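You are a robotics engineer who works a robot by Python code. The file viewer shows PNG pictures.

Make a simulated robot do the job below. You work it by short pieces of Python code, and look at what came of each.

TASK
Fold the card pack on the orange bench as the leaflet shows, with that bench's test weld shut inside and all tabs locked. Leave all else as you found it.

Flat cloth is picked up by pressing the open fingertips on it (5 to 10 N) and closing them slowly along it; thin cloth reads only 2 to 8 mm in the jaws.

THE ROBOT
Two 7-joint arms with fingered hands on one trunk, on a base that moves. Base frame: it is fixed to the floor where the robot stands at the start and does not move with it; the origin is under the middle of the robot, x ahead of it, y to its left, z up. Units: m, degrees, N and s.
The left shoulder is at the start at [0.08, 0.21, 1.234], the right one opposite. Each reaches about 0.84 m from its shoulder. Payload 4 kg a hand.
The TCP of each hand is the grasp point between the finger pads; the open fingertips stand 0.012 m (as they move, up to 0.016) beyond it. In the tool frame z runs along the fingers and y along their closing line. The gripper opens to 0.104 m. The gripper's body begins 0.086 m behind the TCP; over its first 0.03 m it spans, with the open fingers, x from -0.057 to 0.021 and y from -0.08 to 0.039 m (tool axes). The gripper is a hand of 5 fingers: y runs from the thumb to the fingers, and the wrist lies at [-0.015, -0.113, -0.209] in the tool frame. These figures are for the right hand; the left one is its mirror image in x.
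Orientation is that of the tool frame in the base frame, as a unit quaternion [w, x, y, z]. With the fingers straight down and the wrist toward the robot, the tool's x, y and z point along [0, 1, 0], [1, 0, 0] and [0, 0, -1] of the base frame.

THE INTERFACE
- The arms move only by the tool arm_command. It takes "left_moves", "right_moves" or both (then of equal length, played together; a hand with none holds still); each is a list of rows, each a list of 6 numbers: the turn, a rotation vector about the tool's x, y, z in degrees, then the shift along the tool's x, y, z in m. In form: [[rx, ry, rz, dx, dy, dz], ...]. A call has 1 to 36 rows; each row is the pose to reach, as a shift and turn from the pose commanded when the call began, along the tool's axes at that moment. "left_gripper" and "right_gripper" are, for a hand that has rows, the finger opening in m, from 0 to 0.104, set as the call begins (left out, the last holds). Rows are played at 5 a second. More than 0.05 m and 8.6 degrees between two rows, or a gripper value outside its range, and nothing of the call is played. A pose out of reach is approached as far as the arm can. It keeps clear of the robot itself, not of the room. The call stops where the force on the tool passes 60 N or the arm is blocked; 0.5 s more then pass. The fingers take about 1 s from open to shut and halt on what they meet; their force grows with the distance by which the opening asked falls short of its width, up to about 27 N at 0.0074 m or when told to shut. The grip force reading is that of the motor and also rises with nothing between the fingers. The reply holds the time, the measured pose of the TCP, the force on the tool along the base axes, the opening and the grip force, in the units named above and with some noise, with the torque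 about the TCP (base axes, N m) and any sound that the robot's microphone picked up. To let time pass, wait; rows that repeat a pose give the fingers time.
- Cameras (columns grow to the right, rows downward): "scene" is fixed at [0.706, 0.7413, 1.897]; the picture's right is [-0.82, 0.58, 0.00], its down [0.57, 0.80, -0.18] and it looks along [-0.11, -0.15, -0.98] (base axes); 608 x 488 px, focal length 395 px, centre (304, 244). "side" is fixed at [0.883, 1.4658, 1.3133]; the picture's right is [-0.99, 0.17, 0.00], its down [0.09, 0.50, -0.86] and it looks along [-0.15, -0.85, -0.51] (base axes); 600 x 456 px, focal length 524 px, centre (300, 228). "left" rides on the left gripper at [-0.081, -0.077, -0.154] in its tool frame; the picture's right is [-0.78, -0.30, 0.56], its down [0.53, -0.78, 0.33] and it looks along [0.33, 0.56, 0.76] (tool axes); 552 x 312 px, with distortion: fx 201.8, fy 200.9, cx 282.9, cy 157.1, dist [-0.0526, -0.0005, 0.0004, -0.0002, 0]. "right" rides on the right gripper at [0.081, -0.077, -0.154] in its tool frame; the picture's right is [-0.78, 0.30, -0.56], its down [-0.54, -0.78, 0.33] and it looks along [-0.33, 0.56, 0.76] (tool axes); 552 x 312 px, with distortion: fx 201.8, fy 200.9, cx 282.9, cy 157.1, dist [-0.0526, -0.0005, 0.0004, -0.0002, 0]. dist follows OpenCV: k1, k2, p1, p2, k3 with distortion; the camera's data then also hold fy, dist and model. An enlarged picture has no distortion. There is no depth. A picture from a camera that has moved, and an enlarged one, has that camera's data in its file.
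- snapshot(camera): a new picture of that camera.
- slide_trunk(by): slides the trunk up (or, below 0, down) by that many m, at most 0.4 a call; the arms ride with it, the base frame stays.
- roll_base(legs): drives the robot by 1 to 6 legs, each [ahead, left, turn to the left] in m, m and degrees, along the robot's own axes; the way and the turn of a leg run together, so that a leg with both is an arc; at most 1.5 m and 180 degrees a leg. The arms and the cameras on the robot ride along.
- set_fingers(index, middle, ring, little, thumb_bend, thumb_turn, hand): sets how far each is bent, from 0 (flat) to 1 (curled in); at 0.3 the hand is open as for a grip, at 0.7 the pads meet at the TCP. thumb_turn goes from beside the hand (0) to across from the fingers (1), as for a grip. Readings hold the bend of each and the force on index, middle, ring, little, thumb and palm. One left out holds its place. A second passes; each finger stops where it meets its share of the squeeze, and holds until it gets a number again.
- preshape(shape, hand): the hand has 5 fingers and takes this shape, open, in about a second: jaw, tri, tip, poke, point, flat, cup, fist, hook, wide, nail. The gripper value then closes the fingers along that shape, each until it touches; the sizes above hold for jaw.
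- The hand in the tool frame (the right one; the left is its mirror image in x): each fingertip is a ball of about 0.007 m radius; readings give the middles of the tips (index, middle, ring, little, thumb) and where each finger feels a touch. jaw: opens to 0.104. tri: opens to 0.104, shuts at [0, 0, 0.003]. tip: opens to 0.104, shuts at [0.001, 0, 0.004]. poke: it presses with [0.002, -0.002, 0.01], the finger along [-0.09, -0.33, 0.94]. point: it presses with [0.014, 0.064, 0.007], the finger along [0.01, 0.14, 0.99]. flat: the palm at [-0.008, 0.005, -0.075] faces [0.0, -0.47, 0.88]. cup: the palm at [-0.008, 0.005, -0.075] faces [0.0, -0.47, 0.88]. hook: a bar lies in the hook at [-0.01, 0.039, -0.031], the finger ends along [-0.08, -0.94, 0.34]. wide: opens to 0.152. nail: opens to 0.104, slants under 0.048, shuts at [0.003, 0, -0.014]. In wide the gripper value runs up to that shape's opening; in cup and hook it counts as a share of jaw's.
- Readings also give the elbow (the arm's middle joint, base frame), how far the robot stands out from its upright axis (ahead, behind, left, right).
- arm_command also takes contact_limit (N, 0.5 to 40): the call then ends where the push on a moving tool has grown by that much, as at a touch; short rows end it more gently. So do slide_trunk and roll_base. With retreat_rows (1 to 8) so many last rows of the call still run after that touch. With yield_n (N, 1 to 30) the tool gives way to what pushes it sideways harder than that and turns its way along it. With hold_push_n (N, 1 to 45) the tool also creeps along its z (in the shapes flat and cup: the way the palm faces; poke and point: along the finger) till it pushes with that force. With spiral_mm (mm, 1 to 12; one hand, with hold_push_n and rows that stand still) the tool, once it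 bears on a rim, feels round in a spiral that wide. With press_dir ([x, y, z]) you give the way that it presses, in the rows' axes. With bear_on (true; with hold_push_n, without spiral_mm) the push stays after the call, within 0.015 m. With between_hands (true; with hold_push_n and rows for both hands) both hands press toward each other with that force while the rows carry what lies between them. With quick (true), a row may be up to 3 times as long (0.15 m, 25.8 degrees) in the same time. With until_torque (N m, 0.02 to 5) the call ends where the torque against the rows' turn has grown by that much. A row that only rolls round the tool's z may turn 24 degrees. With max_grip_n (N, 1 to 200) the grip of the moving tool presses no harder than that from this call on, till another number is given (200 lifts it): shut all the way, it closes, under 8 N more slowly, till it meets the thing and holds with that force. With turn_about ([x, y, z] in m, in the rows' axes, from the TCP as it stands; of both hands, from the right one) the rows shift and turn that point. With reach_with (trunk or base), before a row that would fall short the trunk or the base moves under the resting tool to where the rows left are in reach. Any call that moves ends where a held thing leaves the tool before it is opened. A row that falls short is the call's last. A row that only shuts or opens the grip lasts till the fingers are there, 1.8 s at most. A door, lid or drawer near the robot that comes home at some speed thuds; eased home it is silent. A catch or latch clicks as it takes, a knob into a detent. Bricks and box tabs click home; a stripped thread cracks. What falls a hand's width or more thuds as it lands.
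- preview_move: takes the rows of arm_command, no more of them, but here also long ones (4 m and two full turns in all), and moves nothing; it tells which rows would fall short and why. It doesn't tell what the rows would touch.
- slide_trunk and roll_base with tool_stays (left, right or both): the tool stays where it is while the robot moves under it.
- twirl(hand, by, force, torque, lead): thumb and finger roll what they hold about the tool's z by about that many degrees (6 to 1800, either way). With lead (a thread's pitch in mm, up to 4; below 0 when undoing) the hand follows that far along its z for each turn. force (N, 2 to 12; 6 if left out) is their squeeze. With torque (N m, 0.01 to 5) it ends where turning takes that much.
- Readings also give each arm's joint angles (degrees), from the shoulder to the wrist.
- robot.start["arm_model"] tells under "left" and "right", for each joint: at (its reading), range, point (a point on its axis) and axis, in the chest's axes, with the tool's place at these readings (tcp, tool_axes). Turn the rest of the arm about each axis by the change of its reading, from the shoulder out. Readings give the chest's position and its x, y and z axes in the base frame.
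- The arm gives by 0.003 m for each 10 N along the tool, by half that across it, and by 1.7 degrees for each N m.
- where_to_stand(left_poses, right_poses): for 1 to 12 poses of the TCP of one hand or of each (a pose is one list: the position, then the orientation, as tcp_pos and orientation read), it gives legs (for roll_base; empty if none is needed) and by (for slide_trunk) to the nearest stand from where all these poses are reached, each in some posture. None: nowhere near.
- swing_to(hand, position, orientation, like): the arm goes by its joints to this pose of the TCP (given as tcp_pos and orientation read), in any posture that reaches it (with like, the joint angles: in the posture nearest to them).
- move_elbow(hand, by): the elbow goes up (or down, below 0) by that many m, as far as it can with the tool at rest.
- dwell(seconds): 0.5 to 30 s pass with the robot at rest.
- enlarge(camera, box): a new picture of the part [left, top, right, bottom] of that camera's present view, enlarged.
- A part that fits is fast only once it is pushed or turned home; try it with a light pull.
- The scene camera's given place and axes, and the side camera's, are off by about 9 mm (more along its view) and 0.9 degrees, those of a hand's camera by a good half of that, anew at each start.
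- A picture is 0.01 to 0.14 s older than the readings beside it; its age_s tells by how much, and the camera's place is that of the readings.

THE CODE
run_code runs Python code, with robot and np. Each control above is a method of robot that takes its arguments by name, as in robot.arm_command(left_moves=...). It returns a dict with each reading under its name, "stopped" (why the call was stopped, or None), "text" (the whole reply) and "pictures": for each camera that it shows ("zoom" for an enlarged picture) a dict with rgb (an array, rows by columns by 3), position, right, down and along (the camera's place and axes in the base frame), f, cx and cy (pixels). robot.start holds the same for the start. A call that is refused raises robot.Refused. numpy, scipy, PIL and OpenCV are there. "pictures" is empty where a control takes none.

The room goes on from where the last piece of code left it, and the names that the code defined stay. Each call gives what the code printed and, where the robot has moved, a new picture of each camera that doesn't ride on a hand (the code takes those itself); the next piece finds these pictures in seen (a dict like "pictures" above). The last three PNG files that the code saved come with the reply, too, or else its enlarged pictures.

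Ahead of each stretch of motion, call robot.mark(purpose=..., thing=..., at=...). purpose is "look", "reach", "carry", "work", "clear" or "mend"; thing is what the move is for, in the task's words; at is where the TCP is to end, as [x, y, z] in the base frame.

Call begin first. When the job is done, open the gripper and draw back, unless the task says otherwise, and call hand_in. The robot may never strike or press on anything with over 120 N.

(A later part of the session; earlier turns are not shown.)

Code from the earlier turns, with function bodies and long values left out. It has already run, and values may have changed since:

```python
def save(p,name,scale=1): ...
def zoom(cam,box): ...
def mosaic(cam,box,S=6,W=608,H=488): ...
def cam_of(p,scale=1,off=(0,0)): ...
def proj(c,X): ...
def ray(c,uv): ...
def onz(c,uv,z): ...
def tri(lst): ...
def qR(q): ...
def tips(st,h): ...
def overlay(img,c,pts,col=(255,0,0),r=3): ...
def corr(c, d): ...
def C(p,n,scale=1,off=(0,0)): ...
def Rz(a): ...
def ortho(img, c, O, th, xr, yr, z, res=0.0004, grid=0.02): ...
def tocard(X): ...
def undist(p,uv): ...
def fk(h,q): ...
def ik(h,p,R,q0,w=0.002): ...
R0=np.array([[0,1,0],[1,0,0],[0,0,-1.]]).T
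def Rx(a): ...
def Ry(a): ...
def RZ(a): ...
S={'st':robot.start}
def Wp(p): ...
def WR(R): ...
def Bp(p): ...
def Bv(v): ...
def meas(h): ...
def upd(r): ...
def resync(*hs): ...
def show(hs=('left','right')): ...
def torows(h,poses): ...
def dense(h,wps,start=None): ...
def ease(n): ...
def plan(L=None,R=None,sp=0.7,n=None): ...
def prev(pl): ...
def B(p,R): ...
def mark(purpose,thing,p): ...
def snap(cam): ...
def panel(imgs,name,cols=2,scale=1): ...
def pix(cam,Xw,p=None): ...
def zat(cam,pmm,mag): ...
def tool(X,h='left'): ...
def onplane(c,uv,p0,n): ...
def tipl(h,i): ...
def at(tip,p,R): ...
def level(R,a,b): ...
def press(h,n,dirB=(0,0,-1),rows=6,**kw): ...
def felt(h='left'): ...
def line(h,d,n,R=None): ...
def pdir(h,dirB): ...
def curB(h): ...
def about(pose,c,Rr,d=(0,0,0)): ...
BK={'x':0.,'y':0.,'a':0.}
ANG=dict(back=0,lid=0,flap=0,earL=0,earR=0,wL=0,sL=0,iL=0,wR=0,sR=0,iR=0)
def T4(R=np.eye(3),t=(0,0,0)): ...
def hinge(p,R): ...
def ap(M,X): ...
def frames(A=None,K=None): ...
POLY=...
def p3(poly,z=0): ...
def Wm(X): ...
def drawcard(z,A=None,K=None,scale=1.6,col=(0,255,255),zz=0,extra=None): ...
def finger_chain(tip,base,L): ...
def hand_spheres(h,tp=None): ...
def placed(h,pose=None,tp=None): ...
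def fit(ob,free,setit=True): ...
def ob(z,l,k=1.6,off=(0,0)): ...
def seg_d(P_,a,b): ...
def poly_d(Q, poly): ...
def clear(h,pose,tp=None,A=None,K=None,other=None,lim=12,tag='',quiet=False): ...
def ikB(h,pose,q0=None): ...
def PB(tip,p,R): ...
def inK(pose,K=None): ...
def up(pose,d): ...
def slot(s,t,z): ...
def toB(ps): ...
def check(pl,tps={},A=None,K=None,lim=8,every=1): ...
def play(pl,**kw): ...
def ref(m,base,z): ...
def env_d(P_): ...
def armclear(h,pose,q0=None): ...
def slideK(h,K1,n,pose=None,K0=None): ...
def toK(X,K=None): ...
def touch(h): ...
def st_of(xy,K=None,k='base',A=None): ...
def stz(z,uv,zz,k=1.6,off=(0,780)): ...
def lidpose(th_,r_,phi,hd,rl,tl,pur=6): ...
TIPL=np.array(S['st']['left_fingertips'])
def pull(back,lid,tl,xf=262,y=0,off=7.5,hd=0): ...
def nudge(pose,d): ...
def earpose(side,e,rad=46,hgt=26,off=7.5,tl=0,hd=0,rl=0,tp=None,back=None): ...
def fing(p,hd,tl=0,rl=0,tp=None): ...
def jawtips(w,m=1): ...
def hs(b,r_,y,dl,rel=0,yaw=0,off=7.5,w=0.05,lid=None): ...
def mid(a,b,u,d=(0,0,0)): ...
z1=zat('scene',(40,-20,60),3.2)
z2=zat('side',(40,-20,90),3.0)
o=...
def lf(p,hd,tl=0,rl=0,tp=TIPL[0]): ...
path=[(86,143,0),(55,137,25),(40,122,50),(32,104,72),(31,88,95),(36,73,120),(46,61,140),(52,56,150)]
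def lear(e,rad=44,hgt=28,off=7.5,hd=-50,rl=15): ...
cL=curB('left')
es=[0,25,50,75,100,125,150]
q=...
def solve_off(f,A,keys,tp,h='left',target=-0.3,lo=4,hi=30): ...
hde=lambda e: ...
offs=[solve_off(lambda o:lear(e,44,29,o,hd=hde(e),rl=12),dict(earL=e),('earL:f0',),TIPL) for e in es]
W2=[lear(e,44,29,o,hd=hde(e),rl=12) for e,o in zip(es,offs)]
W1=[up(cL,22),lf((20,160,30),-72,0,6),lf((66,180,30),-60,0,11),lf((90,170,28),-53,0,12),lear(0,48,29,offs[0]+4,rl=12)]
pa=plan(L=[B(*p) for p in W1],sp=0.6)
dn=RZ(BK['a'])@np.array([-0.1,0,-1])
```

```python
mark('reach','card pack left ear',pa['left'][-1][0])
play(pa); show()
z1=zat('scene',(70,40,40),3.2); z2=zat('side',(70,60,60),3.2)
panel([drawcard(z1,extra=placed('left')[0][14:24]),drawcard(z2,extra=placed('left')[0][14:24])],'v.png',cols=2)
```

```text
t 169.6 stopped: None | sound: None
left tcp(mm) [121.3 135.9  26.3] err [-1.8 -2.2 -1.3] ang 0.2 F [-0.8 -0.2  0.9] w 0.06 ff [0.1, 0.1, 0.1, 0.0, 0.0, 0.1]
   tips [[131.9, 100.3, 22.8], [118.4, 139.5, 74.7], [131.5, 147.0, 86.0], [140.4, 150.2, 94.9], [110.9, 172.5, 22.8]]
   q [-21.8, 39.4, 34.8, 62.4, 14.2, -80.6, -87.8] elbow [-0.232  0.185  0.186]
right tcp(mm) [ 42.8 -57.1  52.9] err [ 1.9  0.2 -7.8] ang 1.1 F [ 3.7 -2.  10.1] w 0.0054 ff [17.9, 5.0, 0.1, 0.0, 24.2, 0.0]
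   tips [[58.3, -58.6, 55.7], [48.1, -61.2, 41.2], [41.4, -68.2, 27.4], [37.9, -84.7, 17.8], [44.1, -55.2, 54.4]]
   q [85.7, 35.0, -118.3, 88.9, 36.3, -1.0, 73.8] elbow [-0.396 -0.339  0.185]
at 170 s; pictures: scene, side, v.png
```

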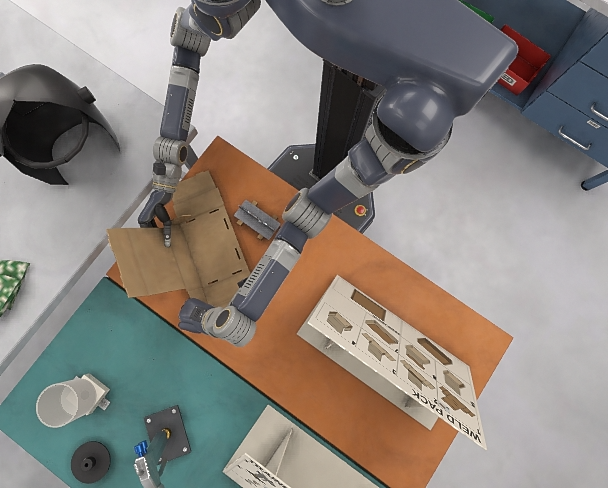

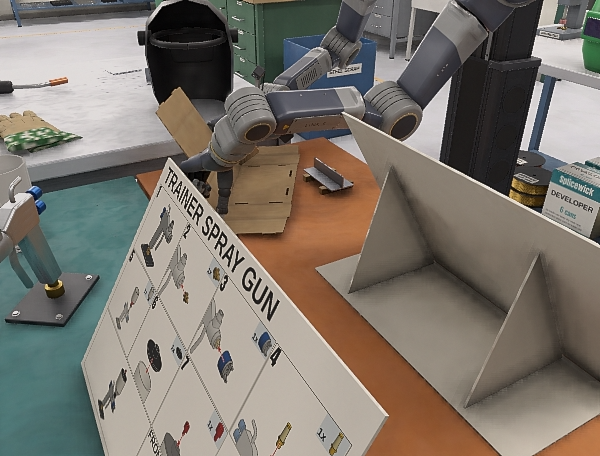

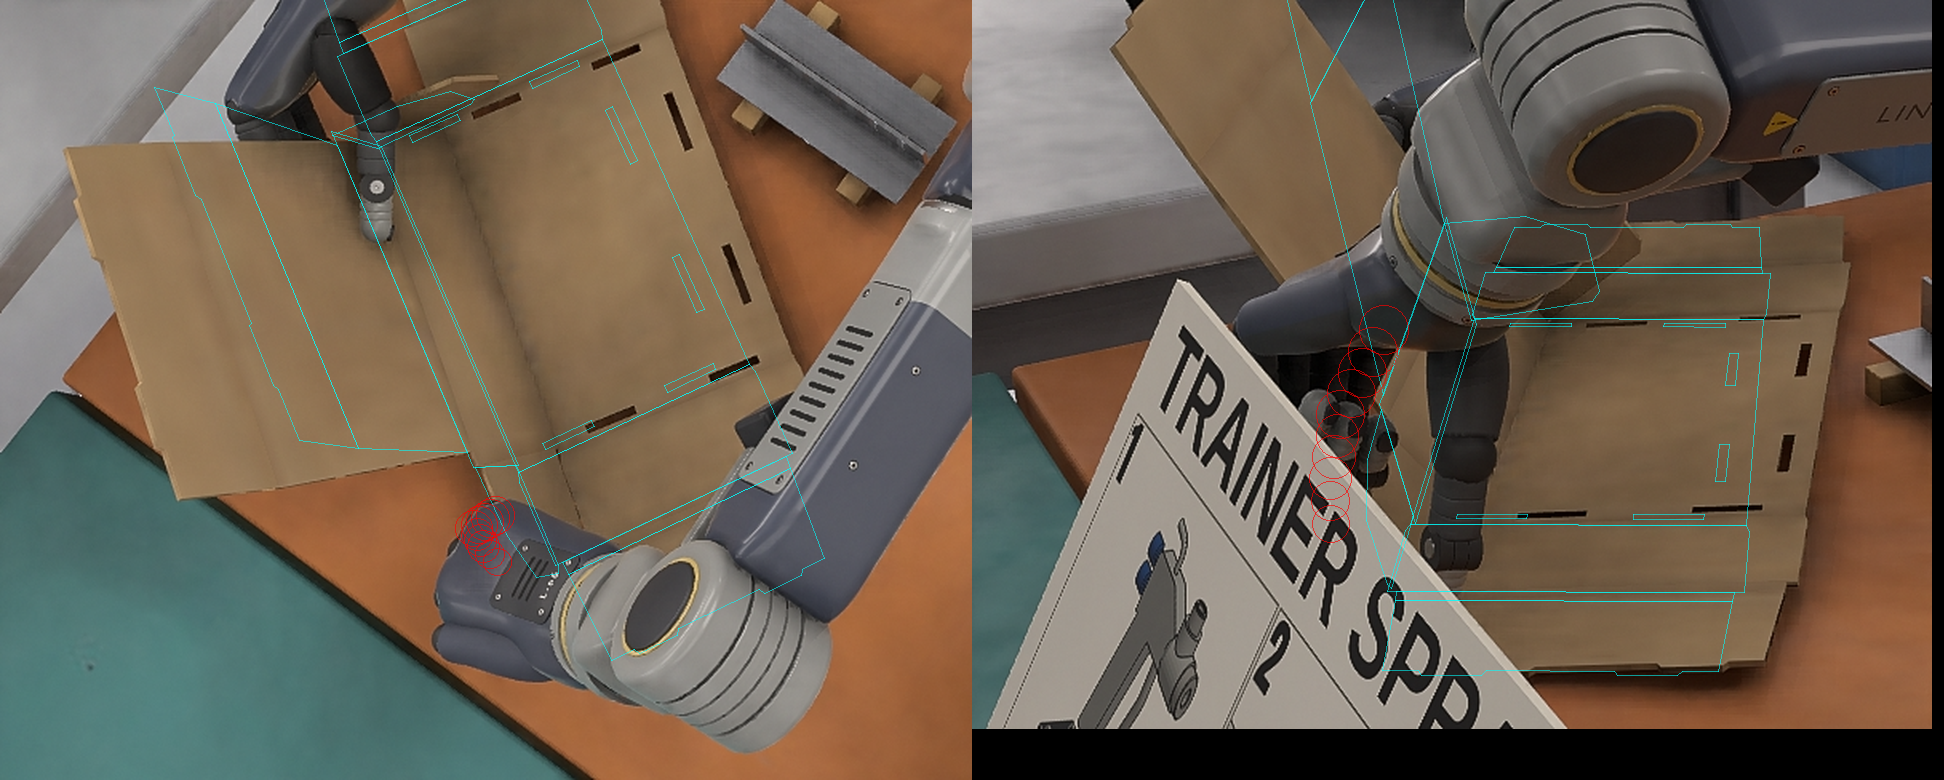

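```python
o=ob(z1,[((496,106),'base',(35,-92)),((616,57),'base',(-35,-92)),((678,121),'base',(-54.4,-45)),((737,274),'base',(-54.4,45)),((610,419),'base',(35,92)),((734,369),'base',(-35,92)),((68,149),'flap',(291,-84.2)),((178,499),'flap',(291,84.2)),((468,452),'lid',(119.5,87.3))])
o+=ob(z2,[((1617,324),'base',(35,-92)),((1770,317),'base',(-35,-92)),((1803,360),'base',(-54.4,-45)),((1786,453),'base',(-54.4,45)),((1727,509),'base',(-35,92)),((1553,515),'base',(35,92)),((1115,47),'flap',(291,84.2))],off=(972,0))
BK.update(px=66.5,ry=3,rx=0,z=0)
fit(o,['x','y','a','ry','rx','back','lid'])
r=upd(robot.dwell(0.5)) if False else None
print(np.round(toK(Bp(tips(S['st'],'right'))*1000),1),np.round(toK(Bp(tips(S['st'],'left'))*1000),1)); touch('right'); touch('left')
clear('left',None,lim=15); clear('right',None,lim=15)
s3=snap('right'); s4=snap('left')
panel([drawcard(z1),drawcard(z2)],'v.png',cols=2); panel([s3,s4],'w.png',scale=1.7)
```

```text
{'x': np.float64(-30.8), 'y': np.float64(24.1), 'a': np.float64(-27.1), 'ry': np.float64(4.1), 'rx': np.float64(0.2), 'back': np.float64(51.6), 'lid': np.float64(12.2)} res [ 0.1 -0.3 -0.3 -0.4  0.3 -0.1 -0.1 -0.3  0.7  0.5 -0.   0.  -1.1 -1.8  1.7 -0.7  1.3  1.1 -0.2  0.  -0.4  0.6  0.3  0.  -0.2  0.  -0.4 -0.3 -1.  -0.3 -0.8
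  1.2]
[[112.7 -32.9  59.2]
 [105.9 -39.9  44.2]
 [104.  -49.2  30.3]
 [109.2 -65.5  21.1]
 [ 98.6 -36.3  56.9]] [[108.3 142.   25.4]
 [ 74.8 170.9  75. ]
 [ 82.2 183.6  86.8]
 [ 88.  190.5  96.1]
 [ 56.9 196.7  21.6]]
   right_torque: [0.09, 0.04, 0.04]
   right_fingertips: [[0.0048, 0.0146, 0.0034], [-0.0113, 0.0069, 0.0026], [-0.0275, 0.004, -0.0009], [-0.0423, 0.0079, -0.0129], [0.0022, 0.0003, 0.0015]]
   right_touch: [[0.0073, 0.0108, 0.0026], [-0.0079, 0.0024, 0.0021], -, -, [0.0005, 0.005, 0.001]]
   left_torque: [-0.01, 0.01, 0.03]
   left_fingertips: [[-0.0005, 0.0372, 0.0034], [0.0084, -0.0043, -0.0477], [0.0251, -0.0079, -0.0557], [0.0362, -0.0085, -0.0624], [-0.0006, -0.038, 0.0035]]
 {'earL:f0': 3.3, 'earL:f0tip': 4.4, 'iL:thtip': 14.3}
 {'lid:f0tip': -4.9, 'lid:f1tip': -4.3, 'lid:f0': -3.3, 'lid:thtip': -0.5, 'back:f1tip': 0.3, 'back:f2tip': 1.4, 'lid:f2tip': 2.9, 'lid:f1': 5.3, 'back:thtip': 8.6, 'lid:f2': 9.2, 'back:f2': 9.6, 'lid:thumb': 10.0, 'back:f3tip': 11.2, 'earR:thumb': 12.4, 'lid:f3tip': 13.4, 'lid:palm': 13.4, 'back:f1': 13.8, 'back:f3': 14.1, 'lid:f3': 14.2, 'bench:f3tip': 14.3}
at 170 s; pictures: v.png, w.png
```

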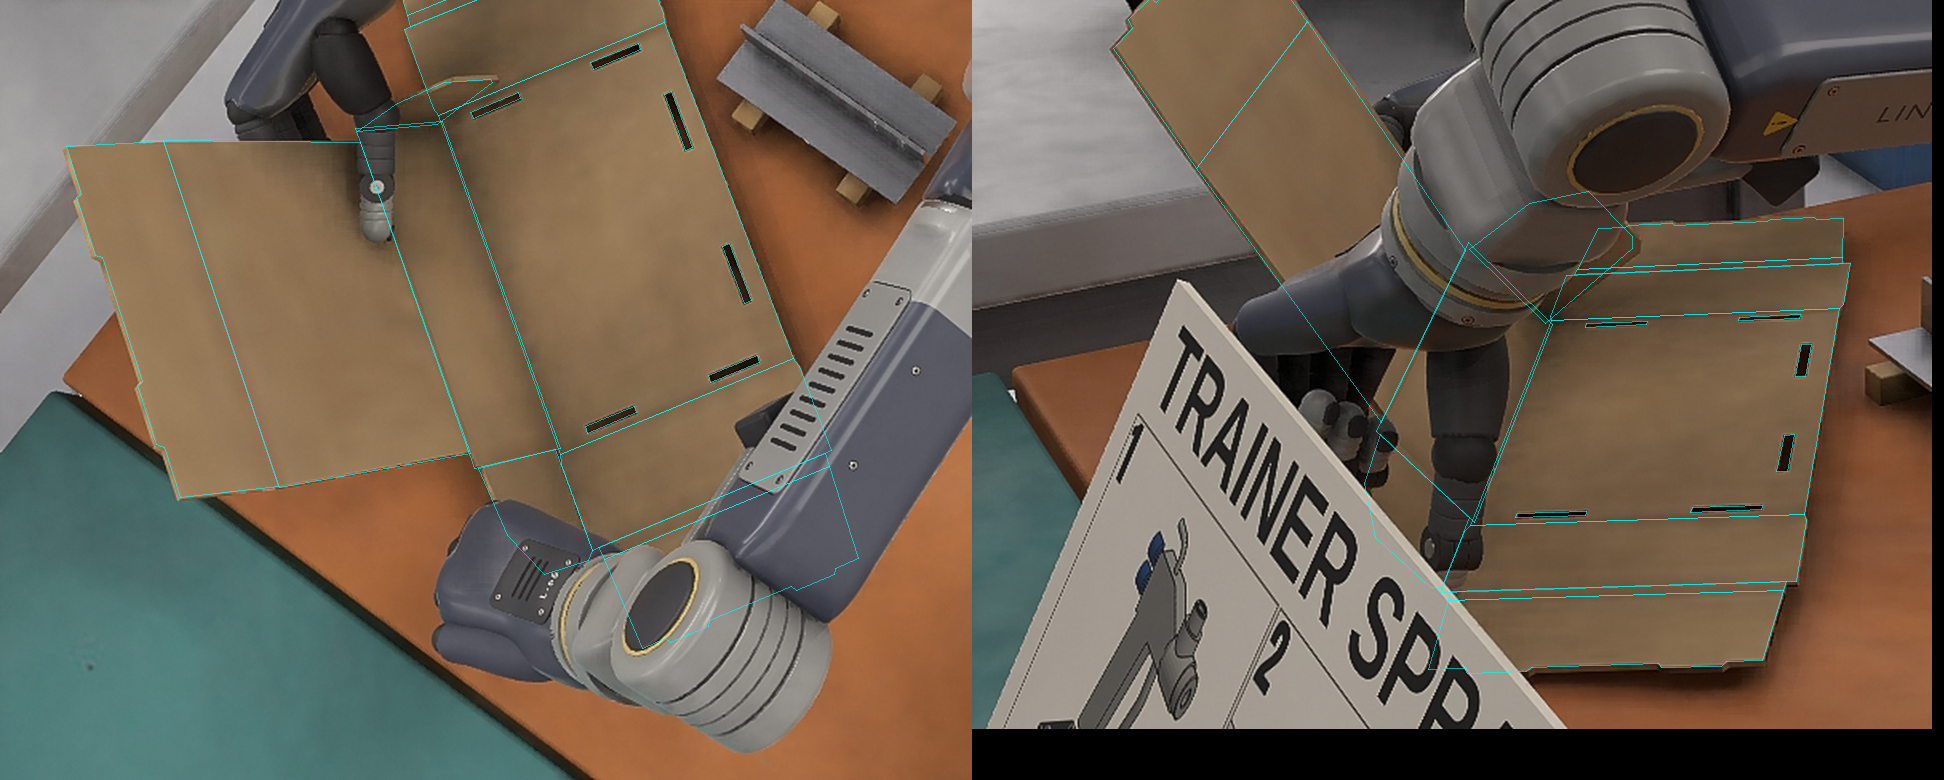

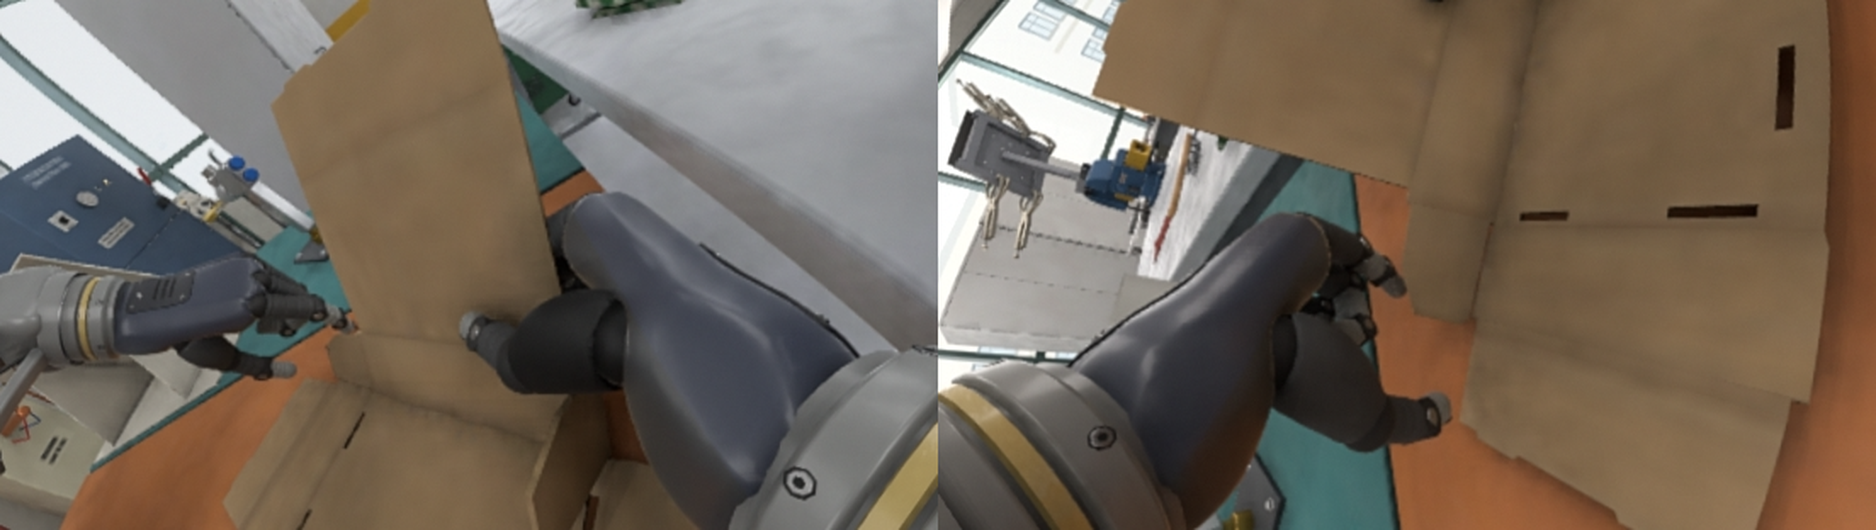

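```python
KNOW=dict(BK); ANOW=dict(ANG)
KF=dict(x=BK['x'],y=BK['y'],a=BK['a'])
from scipy.optimize import minimize, differential_evolution
_hs={}
def hsph(h,w,shape='jaw'):
    k=(h,round(w,3),shape)
    if k not in _hs: _hs[k]=hand_spheres(h,jawtips(k[1],1 if h=='right' else -1))
    return _hs[k]
def Dpose(Xt,Yt,hd,tl,rl,w,zt=5.5,K=None):
    return inK(PB(jawtips(w)[4]*1000,(Xt,Yt,zt),RZ(hd)@Rx(rl)@Ry(tl)@R0),K or KF)
def dists(h,pose,Xn,A,K):
    X,n=Xn; Pw=X[:,:3]@pose[1].T+pose[0]; M=frames(A,K); o=env_d(Pw)
    for k in POLY: o[k]=poly_d(ap(np.linalg.inv(M[k]),Pw),POLY[k])
    return {k:v-X[:,3] for k,v in o.items()},np.array(n),Pw,M
def costD(x,b=89,verbose=False):
    Xt,Yt,hd,tl,rl,w=x; P_=Dpose(*x); d,n,Pw,M=dists('right',P_,hsph('right',w),dict(back=b,lid=0,earL=90),KF)
    Pk=ap(np.linalg.inv(M['base']),Pw); isf=np.array([s[0]=='f' and s[1].isdigit() for s in n]); tip=np.array([s.endswith('tip') for s in n])&isf
    behind=tip&(Pk[:,0]>70)&(Pk[:,1]>-84)&(Pk[:,2]>30)
    wall=np.minimum(d['back'],d['lid'])
    c=0
    cont=wall[behind].min() if behind.any() else 40+np.abs(Pk[tip][0]-[77,-70,45]).sum()
    c+=cont**2
    m=[]
    for k,v in d.items():
        v=v.copy()
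        if k in('back','lid'): v[behind]+=8
        if k in('base','bench'): v[n=='thtip']+=10
        if k in('helmet','band'): v=v-15
        m.append((v.min(),k,n[v.argmin()])); c+=(np.clip(6-v,0,None)**2).max()
    c+=0.002*(rl**2)+0.004*tl**2+0.01*max(0,-50-Yt)**2+0.01*max(0,Xt-25)**2
    if verbose: print('cont',round(cont,1),[(round(a,1),k,s) for a,k,s in sorted(m)[:6]],np.round(Pk[[23,33,43,53]]).tolist(),armclear('right',P_))
    return c
for seed in(1,2,3):
    s=differential_evolution(costD,[(-30,40),(-80,-20),(-30,60),(0,45),(0,60),(0.05,0.09)],seed=seed,maxiter=25,popsize=10,tol=1e-3,polish=False)
    print(np.round(s.x,3),round(s.fun,1)); costD(s.x,verbose=True)
```

```text
[ -0.641 -77.825   6.116   0.516  45.243   0.06 ] 5329.2
cont 70.8 [(np.float64(-7.9), 'bench', np.str_('f3')), (np.float64(-1.7), 'back', np.str_('f0tip')), (np.float64(0.5), 'wR', np.str_('f3')), (np.float64(1.2), 'base', np.str_('f1tip')), (np.float64(3.6), 'earR', np.str_('thumb')), (np.float64(7.9), 'lid', np.str_('f0'))] [[73.0, -65.0, 8.0], [75.0, -77.0, -3.0], [77.0, -90.0, -12.0], [81.0, -110.0, -14.0]] (array([ 105.,   32., -134.,  102.,   11.,  -24.,   74.]), np.float64(0.0), array([-451., -321.,  183.]), array([-194., -170.,  145.]), {})
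[ -8.271 -77.618   6.482   0.334  51.341   0.069] 5394.0
cont 70.9 [(np.float64(-8.0), 'bench', np.str_('f2')), (np.float64(-3.4), 'wR', np.str_('f3')), (np.float64(-0.7), 'back', np.str_('f0tip')), (np.float64(2.1), 'base', np.str_('f1tip')), (np.float64(3.5), 'earR', np.str_('f0')), (np.float64(4.0), 'sR', np.str_('f3'))] [[74.0, -64.0, 9.0], [75.0, -74.0, -4.0], [78.0, -87.0, -14.0], [82.0, -107.0, -18.0]] (array([ 107.,   34., -136.,   99.,   17.,  -15.,   72.]), np.float64(0.0), array([-458., -325.,  187.]), array([-201., -181.,  127.]), {})
[  4.634 -61.839  -5.171   0.009  51.162   0.055] 5494.7
cont 70.7 [(np.float64(-8.0), 'bench', np.str_('f2')), (np.float64(-7.8), 'wR', np.str_('f3')), (np.float64(-1.0), 'back', np.str_('f1tip')), (np.float64(-0.0), 'base', np.str_('f1tip')), (np.float64(1.2), 'earR', np.str_('f0')), (np.float64(4.3), 'sR', np.str_('f3'))] [[74.0, -64.0, 9.0], [73.0, -75.0, -4.0], [73.0, -87.0, -14.0], [73.0, -108.0, -18.0]] (array([ 107.,   31., -143.,  101.,  -28.,  -26.,  119.]), np.float64(0.0), array([-453., -315.,  179.]), array([-214., -139.,  127.]), {})
at 170 s; pictures: none, as the robot has not moved
```

```python
def Dpose(Xt,Yt,hd,tl,rl,w,zt=5.5,K=None):
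    return inK(PB(jawtips(w)[4]*1000,(Xt,Yt,zt),RZ(hd)@Ry(-tl)@Rx(rl)@R0),K or KF)
import time; t0=time.time()
for seed in(1,2,3):
    s=differential_evolution(costD,[(-30,40),(-80,-20),(-30,60),(0,55),(0,70),(0.05,0.09)],seed=seed,maxiter=25,popsize=10,tol=1e-3,polish=False)
    print(np.round(s.x,3),round(s.fun,1)); costD(s.x,verbose=True)
print(time.time()-t0)
```

```text
[ 22.457 -61.32  -15.76   49.569  33.935   0.086] 155.5
cont 1.6 [(np.float64(-5.8), 'lid', np.str_('f0')), (np.float64(5.0), 'base', np.str_('thumb')), (np.float64(8.5), 'bench', np.str_('thumb')), (np.float64(12.5), 'earR', np.str_('thumb')), (np.float64(24.9), 'back', np.str_('f2tip')), (np.float64(25.0), 'wR', np.str_('thumb'))] [[85.0, -74.0, 84.0], [88.0, -89.0, 78.0], [89.0, -105.0, 74.0], [83.0, -125.0, 78.0]] (array([  65.,   25., -139.,   86.,  -75.,  -87.,  134.]), np.float64(0.0), array([-344., -292.,  163.]), array([-252.,  -22.,   67.]), {'bench': 26})
[ -2.549 -75.421  -1.281  25.477  55.243   0.079] 64.6
cont 2.8 [(np.float64(-0.1), 'lid', np.str_('f0')), (np.float64(3.9), 'back', np.str_('f0')), (np.float64(5.5), 'base', np.str_('thumb')), (np.float64(6.8), 'wR', np.str_('thumb')), (np.float64(7.8), 'earR', np.str_('thtip')), (np.float64(9.0), 'bench', np.str_('thumb'))] [[80.0, -74.0, 49.0], [86.0, -83.0, 37.0], [92.0, -95.0, 27.0], [95.0, -115.0, 24.0]] (array([  89.,   42., -147.,   93.,   92.,   41.,   -5.]), np.float64(6.0), array([-398., -371.,  216.]), array([-240., -155.,   78.]), {'bench': 36, 'slab': 34})
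[  5.064 -73.492  -5.507  27.243  53.232   0.074] 50.8
cont 4.6 [(np.float64(2.3), 'lid', np.str_('f0')), (np.float64(4.9), 'earR', np.str_('thtip')), (np.float64(5.1), 'base', np.str_('thumb')), (np.float64(5.8), 'back', np.str_('f0')), (np.float64(8.2), 'wR', np.str_('thumb')), (np.float64(8.6), 'bench', np.str_('thumb'))] [[82.0, -77.0, 50.0], [88.0, -88.0, 38.0], [92.0, -101.0, 29.0], [94.0, -121.0, 26.0]] (array([  80.,   42., -147.,   94.,  103.,   53.,  -13.]), np.float64(8.2), array([-367., -371.,  217.]), array([-243., -134.,   80.]), {'bench': 38})
48.35320496559143
at 170 s; pictures: none, as the robot has not moved
```

```python
resync('left')
cL=curB('left'); Mi=np.linalg.inv(frames()['earL']); print('tip in ear frame',ap(Mi,cL[0]+cL[1]@TIPL[0]*1000)-[66.5,95.5,0])
es=[0,20,40,60,80,100,125,152]
hde=lambda e:-50+5*e/150; rle=lambda e:max(0,10-e/4)
offs=[solve_off(lambda o:lear(e,44,32,o,hd=hde(e),rl=rle(e)),dict(earL=e),('earL:f0',),TIPL) for e in es]; print(np.round(offs,1))
W2=[lear(e,44,32,o,hd=hde(e),rl=rle(e)) for e,o in zip(es,offs)]
for e,p in zip(es,W2): clear('left',p,TIPL,A=dict(earL=e),other=placed('right')[0],lim=12,tag=str(e)+' '+str(np.round(toK(p[0]+p[1]@TIPL[0]*1000))))
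print(armclear('left',W2[0]),armclear('left',W2[-1]))
def costD(x,b=89,verbose=False):
    Xt,Yt,hd,tl,rl,w=x; P_=Dpose(*x); d,n,Pw,M=dists('right',P_,hsph('right',w),dict(back=b,lid=0,earL=90),KF)
    Pk=ap(np.linalg.inv(M['base']),Pw); t=Pk[23]
    c=(t[0]-76.7)**2+max(0,-89-t[1])**2+0.3*max(0,36-t[2])**2+0.3*max(0,t[2]-47)**2
    m=[]
    for k,v in d.items():
        v=v.copy()
        if k in('back','lid'): v[22:24]+=8
        if k in('base','bench'): v[n=='thtip']+=10
        if k in('helmet','band'): v=v-15
        m.append((v.min(),k,n[v.argmin()])); c+=(np.clip(4-v,0,None)**2).max()
    c+=0.004*(rl**2)+0.004*tl**2+0.01*max(0,-60-Yt)**2+0.01*max(0,Xt-25)**2
    if verbose: print('cont',[(round(float(a),1),k,str(s)) for a,k,s in sorted(m)[:6]],np.round(Pk[[23,33,43,53]]).tolist(),armclear('right',P_))
    return c
for x0 in([-3,-78,-5,25,35,0.075],[-15,-70,-12,22,40,0.085]):
    s=minimize(lambda y:costD(y*[1,1,1,1,1,0.001]),np.array(x0)*[1,1,1,1,1,1000],method='Powell',options=dict(maxfev=900,xtol=0.3)); x=s.x*[1,1,1,1,1,0.001]
    print(np.round(x,3),round(s.fun,1)); costD(x,verbose=True)
```

```text
tip in ear frame [ 46.9487  47.0367 -17.8733]
[26.5 23.  17.5 16.1 13.3  9.6  7.1  6.6]
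0 [108. 139.   6.] {'earL:f0': -0.3, 'iL:thtip': -0.1, 'bench:f0tip': 0.4, 'bench:thtip': 4.4, 'earL:f1': 6.5}
20 [ 93. 145.  19.] {'earL:f0': -0.4, 'earL:f0tip': 10.4}
40 [ 76. 141.  32.] {'earL:f0': -0.3, 'earL:f0tip': 5.2}
60 [ 63. 133.  42.] {'earL:f0': -0.4, 'earL:f0tip': 4.2}
80 [ 54. 118.  49.] {'earL:f0': -0.3, 'earL:f0tip': 2.4}
100 [51. 99. 52.] {'earL:f0': -0.3, 'earL:f0tip': 0.1}
125 [54. 77. 49.] {'earL:f0tip': -0.3, 'earL:f0': 1.1}
152 [65. 60. 41.] {'earL:f0tip': -0.4, 'earL:f0': 4.2}
(array([-18.,  44.,  33.,  52.,  12., -82., -89.]), np.float64(0.0), array([-209.,  188.,  202.]), array([ 88., 233., 224.]), {}) (array([-31.,  38.,  35.,  70.,  12., -94., -70.]), np.float64(0.0), array([-251.,  164.,  182.]), array([ 38., 187., 261.]), {})
[ -0.41  -78.233 -11.629  27.039  37.656   0.075] 17.4
cont [(2.6, 'earR', 'f0tip'), (3.2, 'lid', 'f0'), (3.9, 'back', 'f0'), (8.3, 'base', 'thtip'), (11.8, 'bench', 'thtip'), (12.1, 'wR', 'thtip')] [[78.0, -90.0, 49.0], [80.0, -103.0, 40.0], [81.0, -119.0, 34.0], [78.0, -139.0, 36.0]] (array([  78.,   35., -147.,  101.,  -59.,  -71.,  139.]), np.float64(0.0), array([-366., -344.,  193.]), array([-259.,  -73.,  116.]), {})
[-11.863 -76.863 -11.088  24.721  39.281   0.086] 20.2
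cont [(2.4, 'earR', 'f0tip'), (3.1, 'lid', 'f0'), (3.8, 'back', 'f0'), (8.3, 'base', 'thtip'), (11.8, 'bench', 'thtip'), (13.1, 'wR', 'thtip')] [[78.0, -90.0, 50.0], [80.0, -103.0, 41.0], [81.0, -118.0, 34.0], [78.0, -139.0, 36.0]] (array([  75.,   38., -147.,  102.,  -56.,  -72.,  143.]), np.float64(0.0), array([-350., -354.,  204.]), array([-262.,  -79.,  120.]), {})
at 170 s; pictures: none, as the robot has not moved
```

```python
hg=[46,41,36,33,32,32,32,32]
offs=[solve_off(lambda o:lear(e,44,h_,o,hd=hde(e),rl=rle(e)),dict(earL=e),('earL:f0',),TIPL) for e,h_ in zip(es,hg)]; print(np.round(offs,1))
W2=[lear(e,44,h_,o,hd=hde(e),rl=rle(e)) for e,o,h_ in zip(es,offs,hg)]
for e,p in zip(es,W2): clear('left',p,TIPL,A=dict(earL=e),other=placed('right')[0],lim=12,tag=str(e)+' '+str(np.round(toK(p[0]+p[1]@TIPL[0]*1000))))
pl=plan(L=[B(*p) for p in W2[:5]],n=13)
mark('work','card pack left ear',B(*W2[-1])[0])
play(pl); show(); touch('left')
ANG['earL']=80
z1=zat('scene',(30,40,40),3.2); z2=zat('side',(30,60,60),3.2); s4=snap('left'); s3=snap('right')
panel([drawcard(z1),drawcard(z2)],'v.png',cols=2); panel([s3,s4],'w.png',scale=1.7)
```

```text
[ 9.8 14.1 15.7 15.6 13.3  9.6  7.1  6.6]
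0 [104. 139.  28.] {'earL:f0tip': -0.3, 'earL:f0': 1.8}
20 [ 92. 142.  31.] {'earL:f0': -0.4, 'earL:f0tip': 1.7}
40 [ 77. 140.  36.] {'earL:f0': -0.4, 'earL:f0tip': 3.4}
60 [ 64. 132.  43.] {'earL:f0': -0.3, 'earL:f0tip': 3.7}
80 [ 54. 118.  49.] {'earL:f0': -0.3, 'earL:f0tip': 2.4}
100 [51. 99. 52.] {'earL:f0': -0.3, 'earL:f0tip': 0.1}
125 [54. 77. 49.] {'earL:f0tip': -0.3, 'earL:f0': 1.1}
152 [65. 60. 41.] {'earL:f0tip': -0.4, 'earL:f0': 4.2}
t 172.7 stopped: None | sound: None
left tcp(mm) [ 65.3 138.4  58.1] err [0.5 0.8 2.3] ang 0.2 F [ 0.7  1.  -0.6] w 0.0579 ff [1.1, 0.0, 0.1, 0.1, 0.0, 0.0]
   tips [[74.2, 105.0, 52.6], [75.2, 143.2, 105.4], [90.8, 150.8, 112.7], [101.8, 154.1, 118.9], [55.0, 174.8, 57.0]]
   q [-21.3, 41.4, 34.4, 66.7, 12.4, -99.2, -77.7] elbow [-0.224  0.184  0.193]
right tcp(mm) [ 41.  -54.9  48. ] err [  0.1   2.4 -12.7] ang 0.9 F [1.1 0.8 7.7] w 0.0041 ff [18.9, 5.3, 0.0, 0.0, 28.1, 0.1]
   tips [[55.5, -56.8, 51.0], [45.3, -58.8, 36.5], [39.4, -65.9, 22.5], [36.0, -82.5, 12.9], [41.5, -53.3, 50.5]]
   q [85.1, 35.4, -118.8, 88.3, 36.7, -0.4, 74.1] elbow [-0.397 -0.338  0.19 ]
   left_torque: [0.03, -0.01, 0.05]
   left_fingertips: [[0.0, 0.0348, 0.0038], [0.0084, -0.0043, -0.0477], [0.0251, -0.0079, -0.0557], [0.0362, -0.0085, -0.0624], [-0.0001, -0.0378, 0.0029]]
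   left_touch: [[-0.0063, 0.0409, -0.0021], -, -, -, -]
at 173 s; pictures: scene, side, v.png, w.png
```

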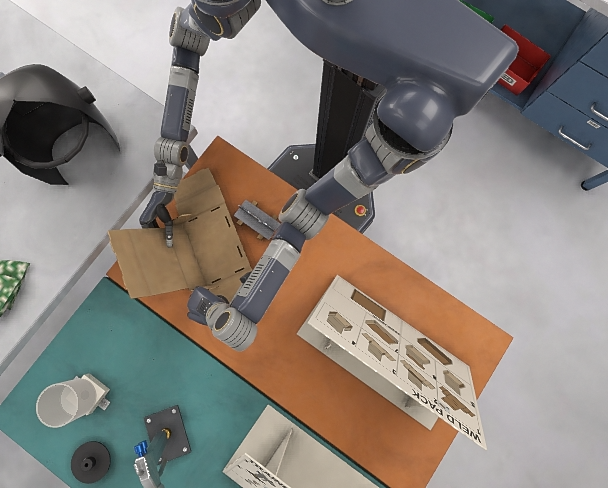

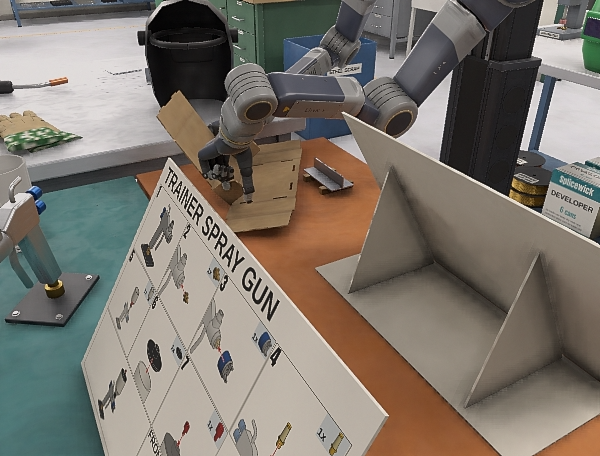

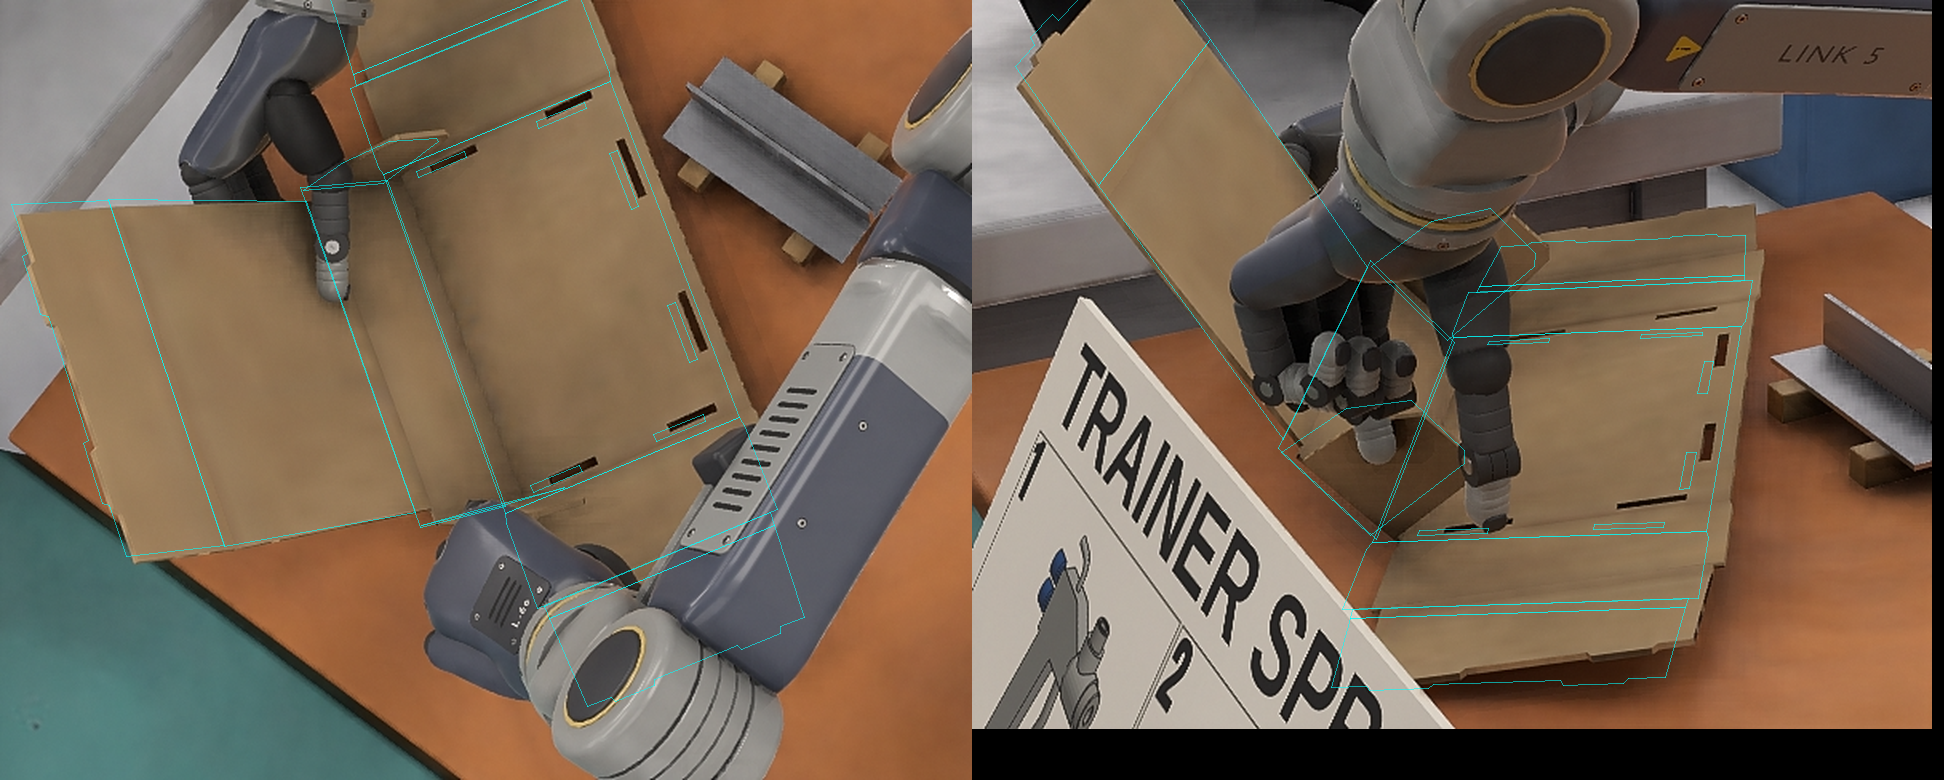

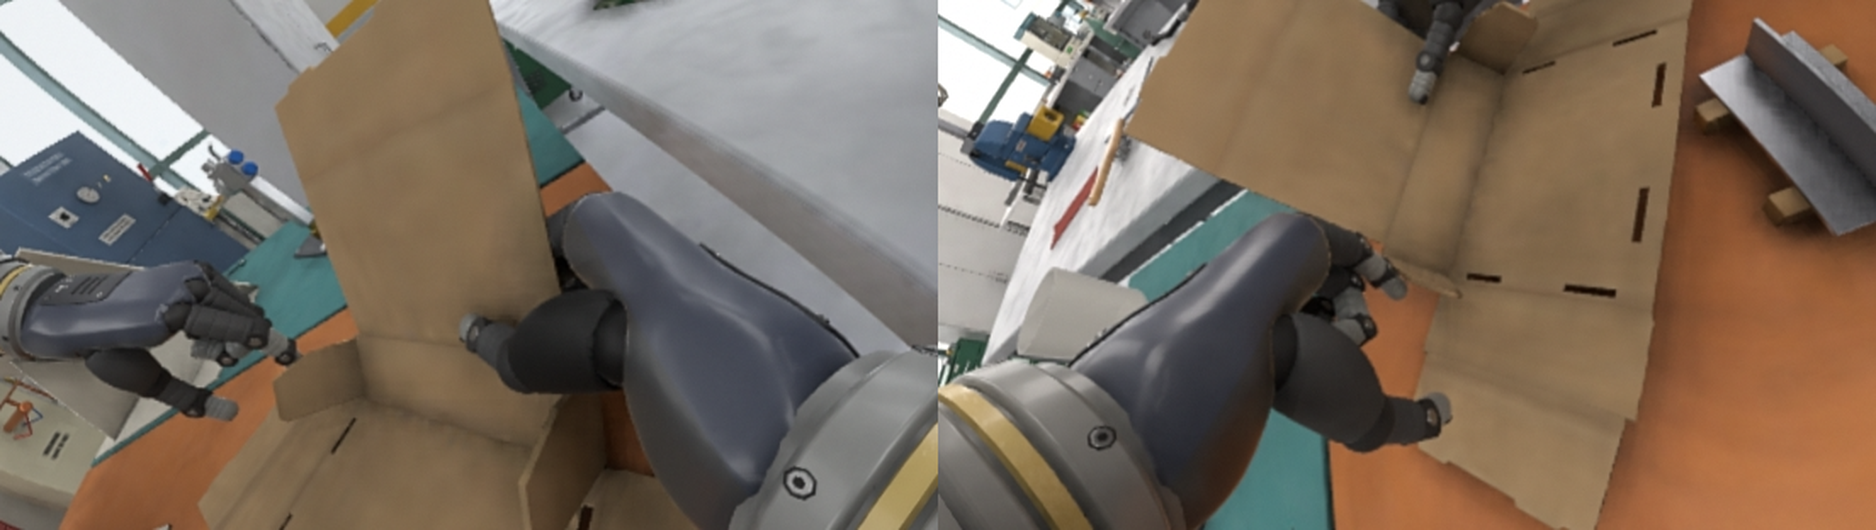

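```python
o=ob(z1,[((453,160),'base',(35,-92)),((568,104),'base',(-35,-92)),((631,168),'base',(-54.4,-45)),((694,321),'base',(-54.4,45)),((573,472),'base',(35,92)),((691,418),'base',(-35,92)),((18,214),'flap',(291,-84.2)),((134,561),'flap',(291,84.2)),((428,511),'lid',(119.5,87.3)),((583,501),'earL',(73.5,157))])
o+=ob(z2,[((1686,313),'base',(-35,-92)),((1722,350),'base',(-54.4,-45)),((1708,441),'base',(-54.4,45)),((1652,501),'base',(-35,92)),((1021,87),'flap',(291,84.2))],off=(972,0))
fit(o,['x','y','a','ry','rx','back','lid','earL'])
clear('left',None,lim=12); clear('right',None,lim=12)
es2=[100,125,152]
offs=[solve_off(lambda o:lear(e,44,32,o,hd=hde(e),rl=0),dict(earL=e),('earL:f0',),TIPL) for e in es2]
W3=[lear(e,44,32,o,hd=hde(e),rl=0) for e,o in zip(es2,offs)]
for e,p in zip(es2,W3): clear('left',p,TIPL,A=dict(earL=e),other=placed('right')[0],lim=12,tag=str(e)+' '+str(np.round(toK(p[0]+p[1]@TIPL[0]*1000))))
print(toK(Bp(tips(S['st'],'left'))[0]*1000))
M=frames(); print('wing tip',np.round(ap(M['iL'],np.array([(-60,209,-2.7),(-35,212,-2.7),(0,209,-2.7)])),1))
```

```text
{'x': np.float64(-39.3), 'y': np.float64(28.3), 'a': np.float64(-26.3), 'ry': np.float64(10.3), 'rx': np.float64(0.4), 'back': np.float64(53.6), 'lid': np.float64(13.7), 'earL': np.float64(70.8)} res [ 0.4 -0.9  0.1  0.4  0.2 -0.  -0.9  0.1  0.3 -0.3  0.7 -0.  -0.2 -0.2  1.3  0.1  2.6 -1.  -1.6  0.3 -0.1  0.3 -0.3  0.1 -0.2  0.  -0.6 -0.2 -1.3 -0.8]
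 {'earL:f0tip': -2.9, 'earL:f0': 0.2}
 {'lid:thtip': -2.8, 'lid:f0tip': -2.6, 'lid:f1tip': -1.7, 'lid:f0': -1.7, 'back:f1tip': 1.6, 'back:f2tip': 5.3, 'lid:f2tip': 5.9, 'lid:f1': 7.6, 'back:thtip': 8.0, 'bench:f3tip': 9.4, 'lid:thumb': 9.8, 'earR:thumb': 9.8}
100 [49. 99. 51.] {'earL:f0': -0.4, 'earL:f0tip': 0.2}
125 [53. 77. 49.] {'earL:f0tip': -0.4, 'earL:f0': 1.0}
152 [63. 60. 41.] {'earL:f0tip': -0.4, 'earL:f0': 3.9}
[ 58.0109 119.3573  51.2016]
wing tip [[  1.3 241.2  21.3]
 [ 24.7 233.1  16.8]
 [ 54.3 215.1  10.5]]
at 173 s; pictures: none, as the robot has not moved
```

```python
pl=plan(L=[B(*p) for p in W3],n=9); pl['left']+= [pl['left'][-1]]*8
mark('work','card pack left ear',B(*W3[-1])[0])
play(pl); show(); touch('left')
ANG['earL']=150
z1=zat('scene',(10,40,40),3.2); z2=zat('side',(10,60,60),3.2); s4=snap('left'); s3=snap('right')
panel([drawcard(z1),drawcard(z2)],'v.png',cols=2); panel([s3,s4],'w.png',scale=1.7)
```

```text
t 176.2 stopped: None | sound: None
left tcp(mm) [40.2 85.7 50.8] err [0.1 0.5 1.1] ang 0.3 F [-0.4  0.7  0. ] w 0.0595 ff [0.5, 0.0, 0.1, 0.0, 0.0, 0.1]
   tips [[51.6, 51.7, 42.0], [54.4, 88.6, 97.2], [70.2, 96.9, 103.4], [81.4, 100.6, 108.7], [27.8, 121.8, 53.0]]
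   q [-29.7, 40.6, 34.2, 67.4, 8.5, -97.8, -65.5] elbow [-0.237  0.163  0.19 ]
right tcp(mm) [ 41.1 -55.3  47.5] err [  0.2   2.  -13.2] ang 0.9 F [0.8 1.  6.5] w 0.0041 ff [19.2, 5.5, 0.0, 0.0, 27.7, 0.1]
   tips [[55.6, -57.2, 50.5], [45.4, -59.2, 36.0], [39.5, -66.4, 22.0], [36.1, -82.9, 12.4], [41.6, -53.8, 50.0]]
   q [85.1, 35.3, -118.8, 88.1, 36.6, -0.3, 74.1] elbow [-0.397 -0.338  0.19 ]
   left_mean force: [-0.37, 0.37, 0.05]
   left_torque: [0.02, 0.01, -0.02]
   left_fingertips: [[0.0005, 0.0367, 0.004], [0.0084, -0.0043, -0.0477], [0.0251, -0.0079, -0.0557], [0.0362, -0.0085, -0.0624], [0.0001, -0.0381, 0.0028]]
   left_touch: [[0.0005, 0.0433, 0.0065], -, -, -, -]
at 176 s; pictures: scene, side, v.png, w.png
```

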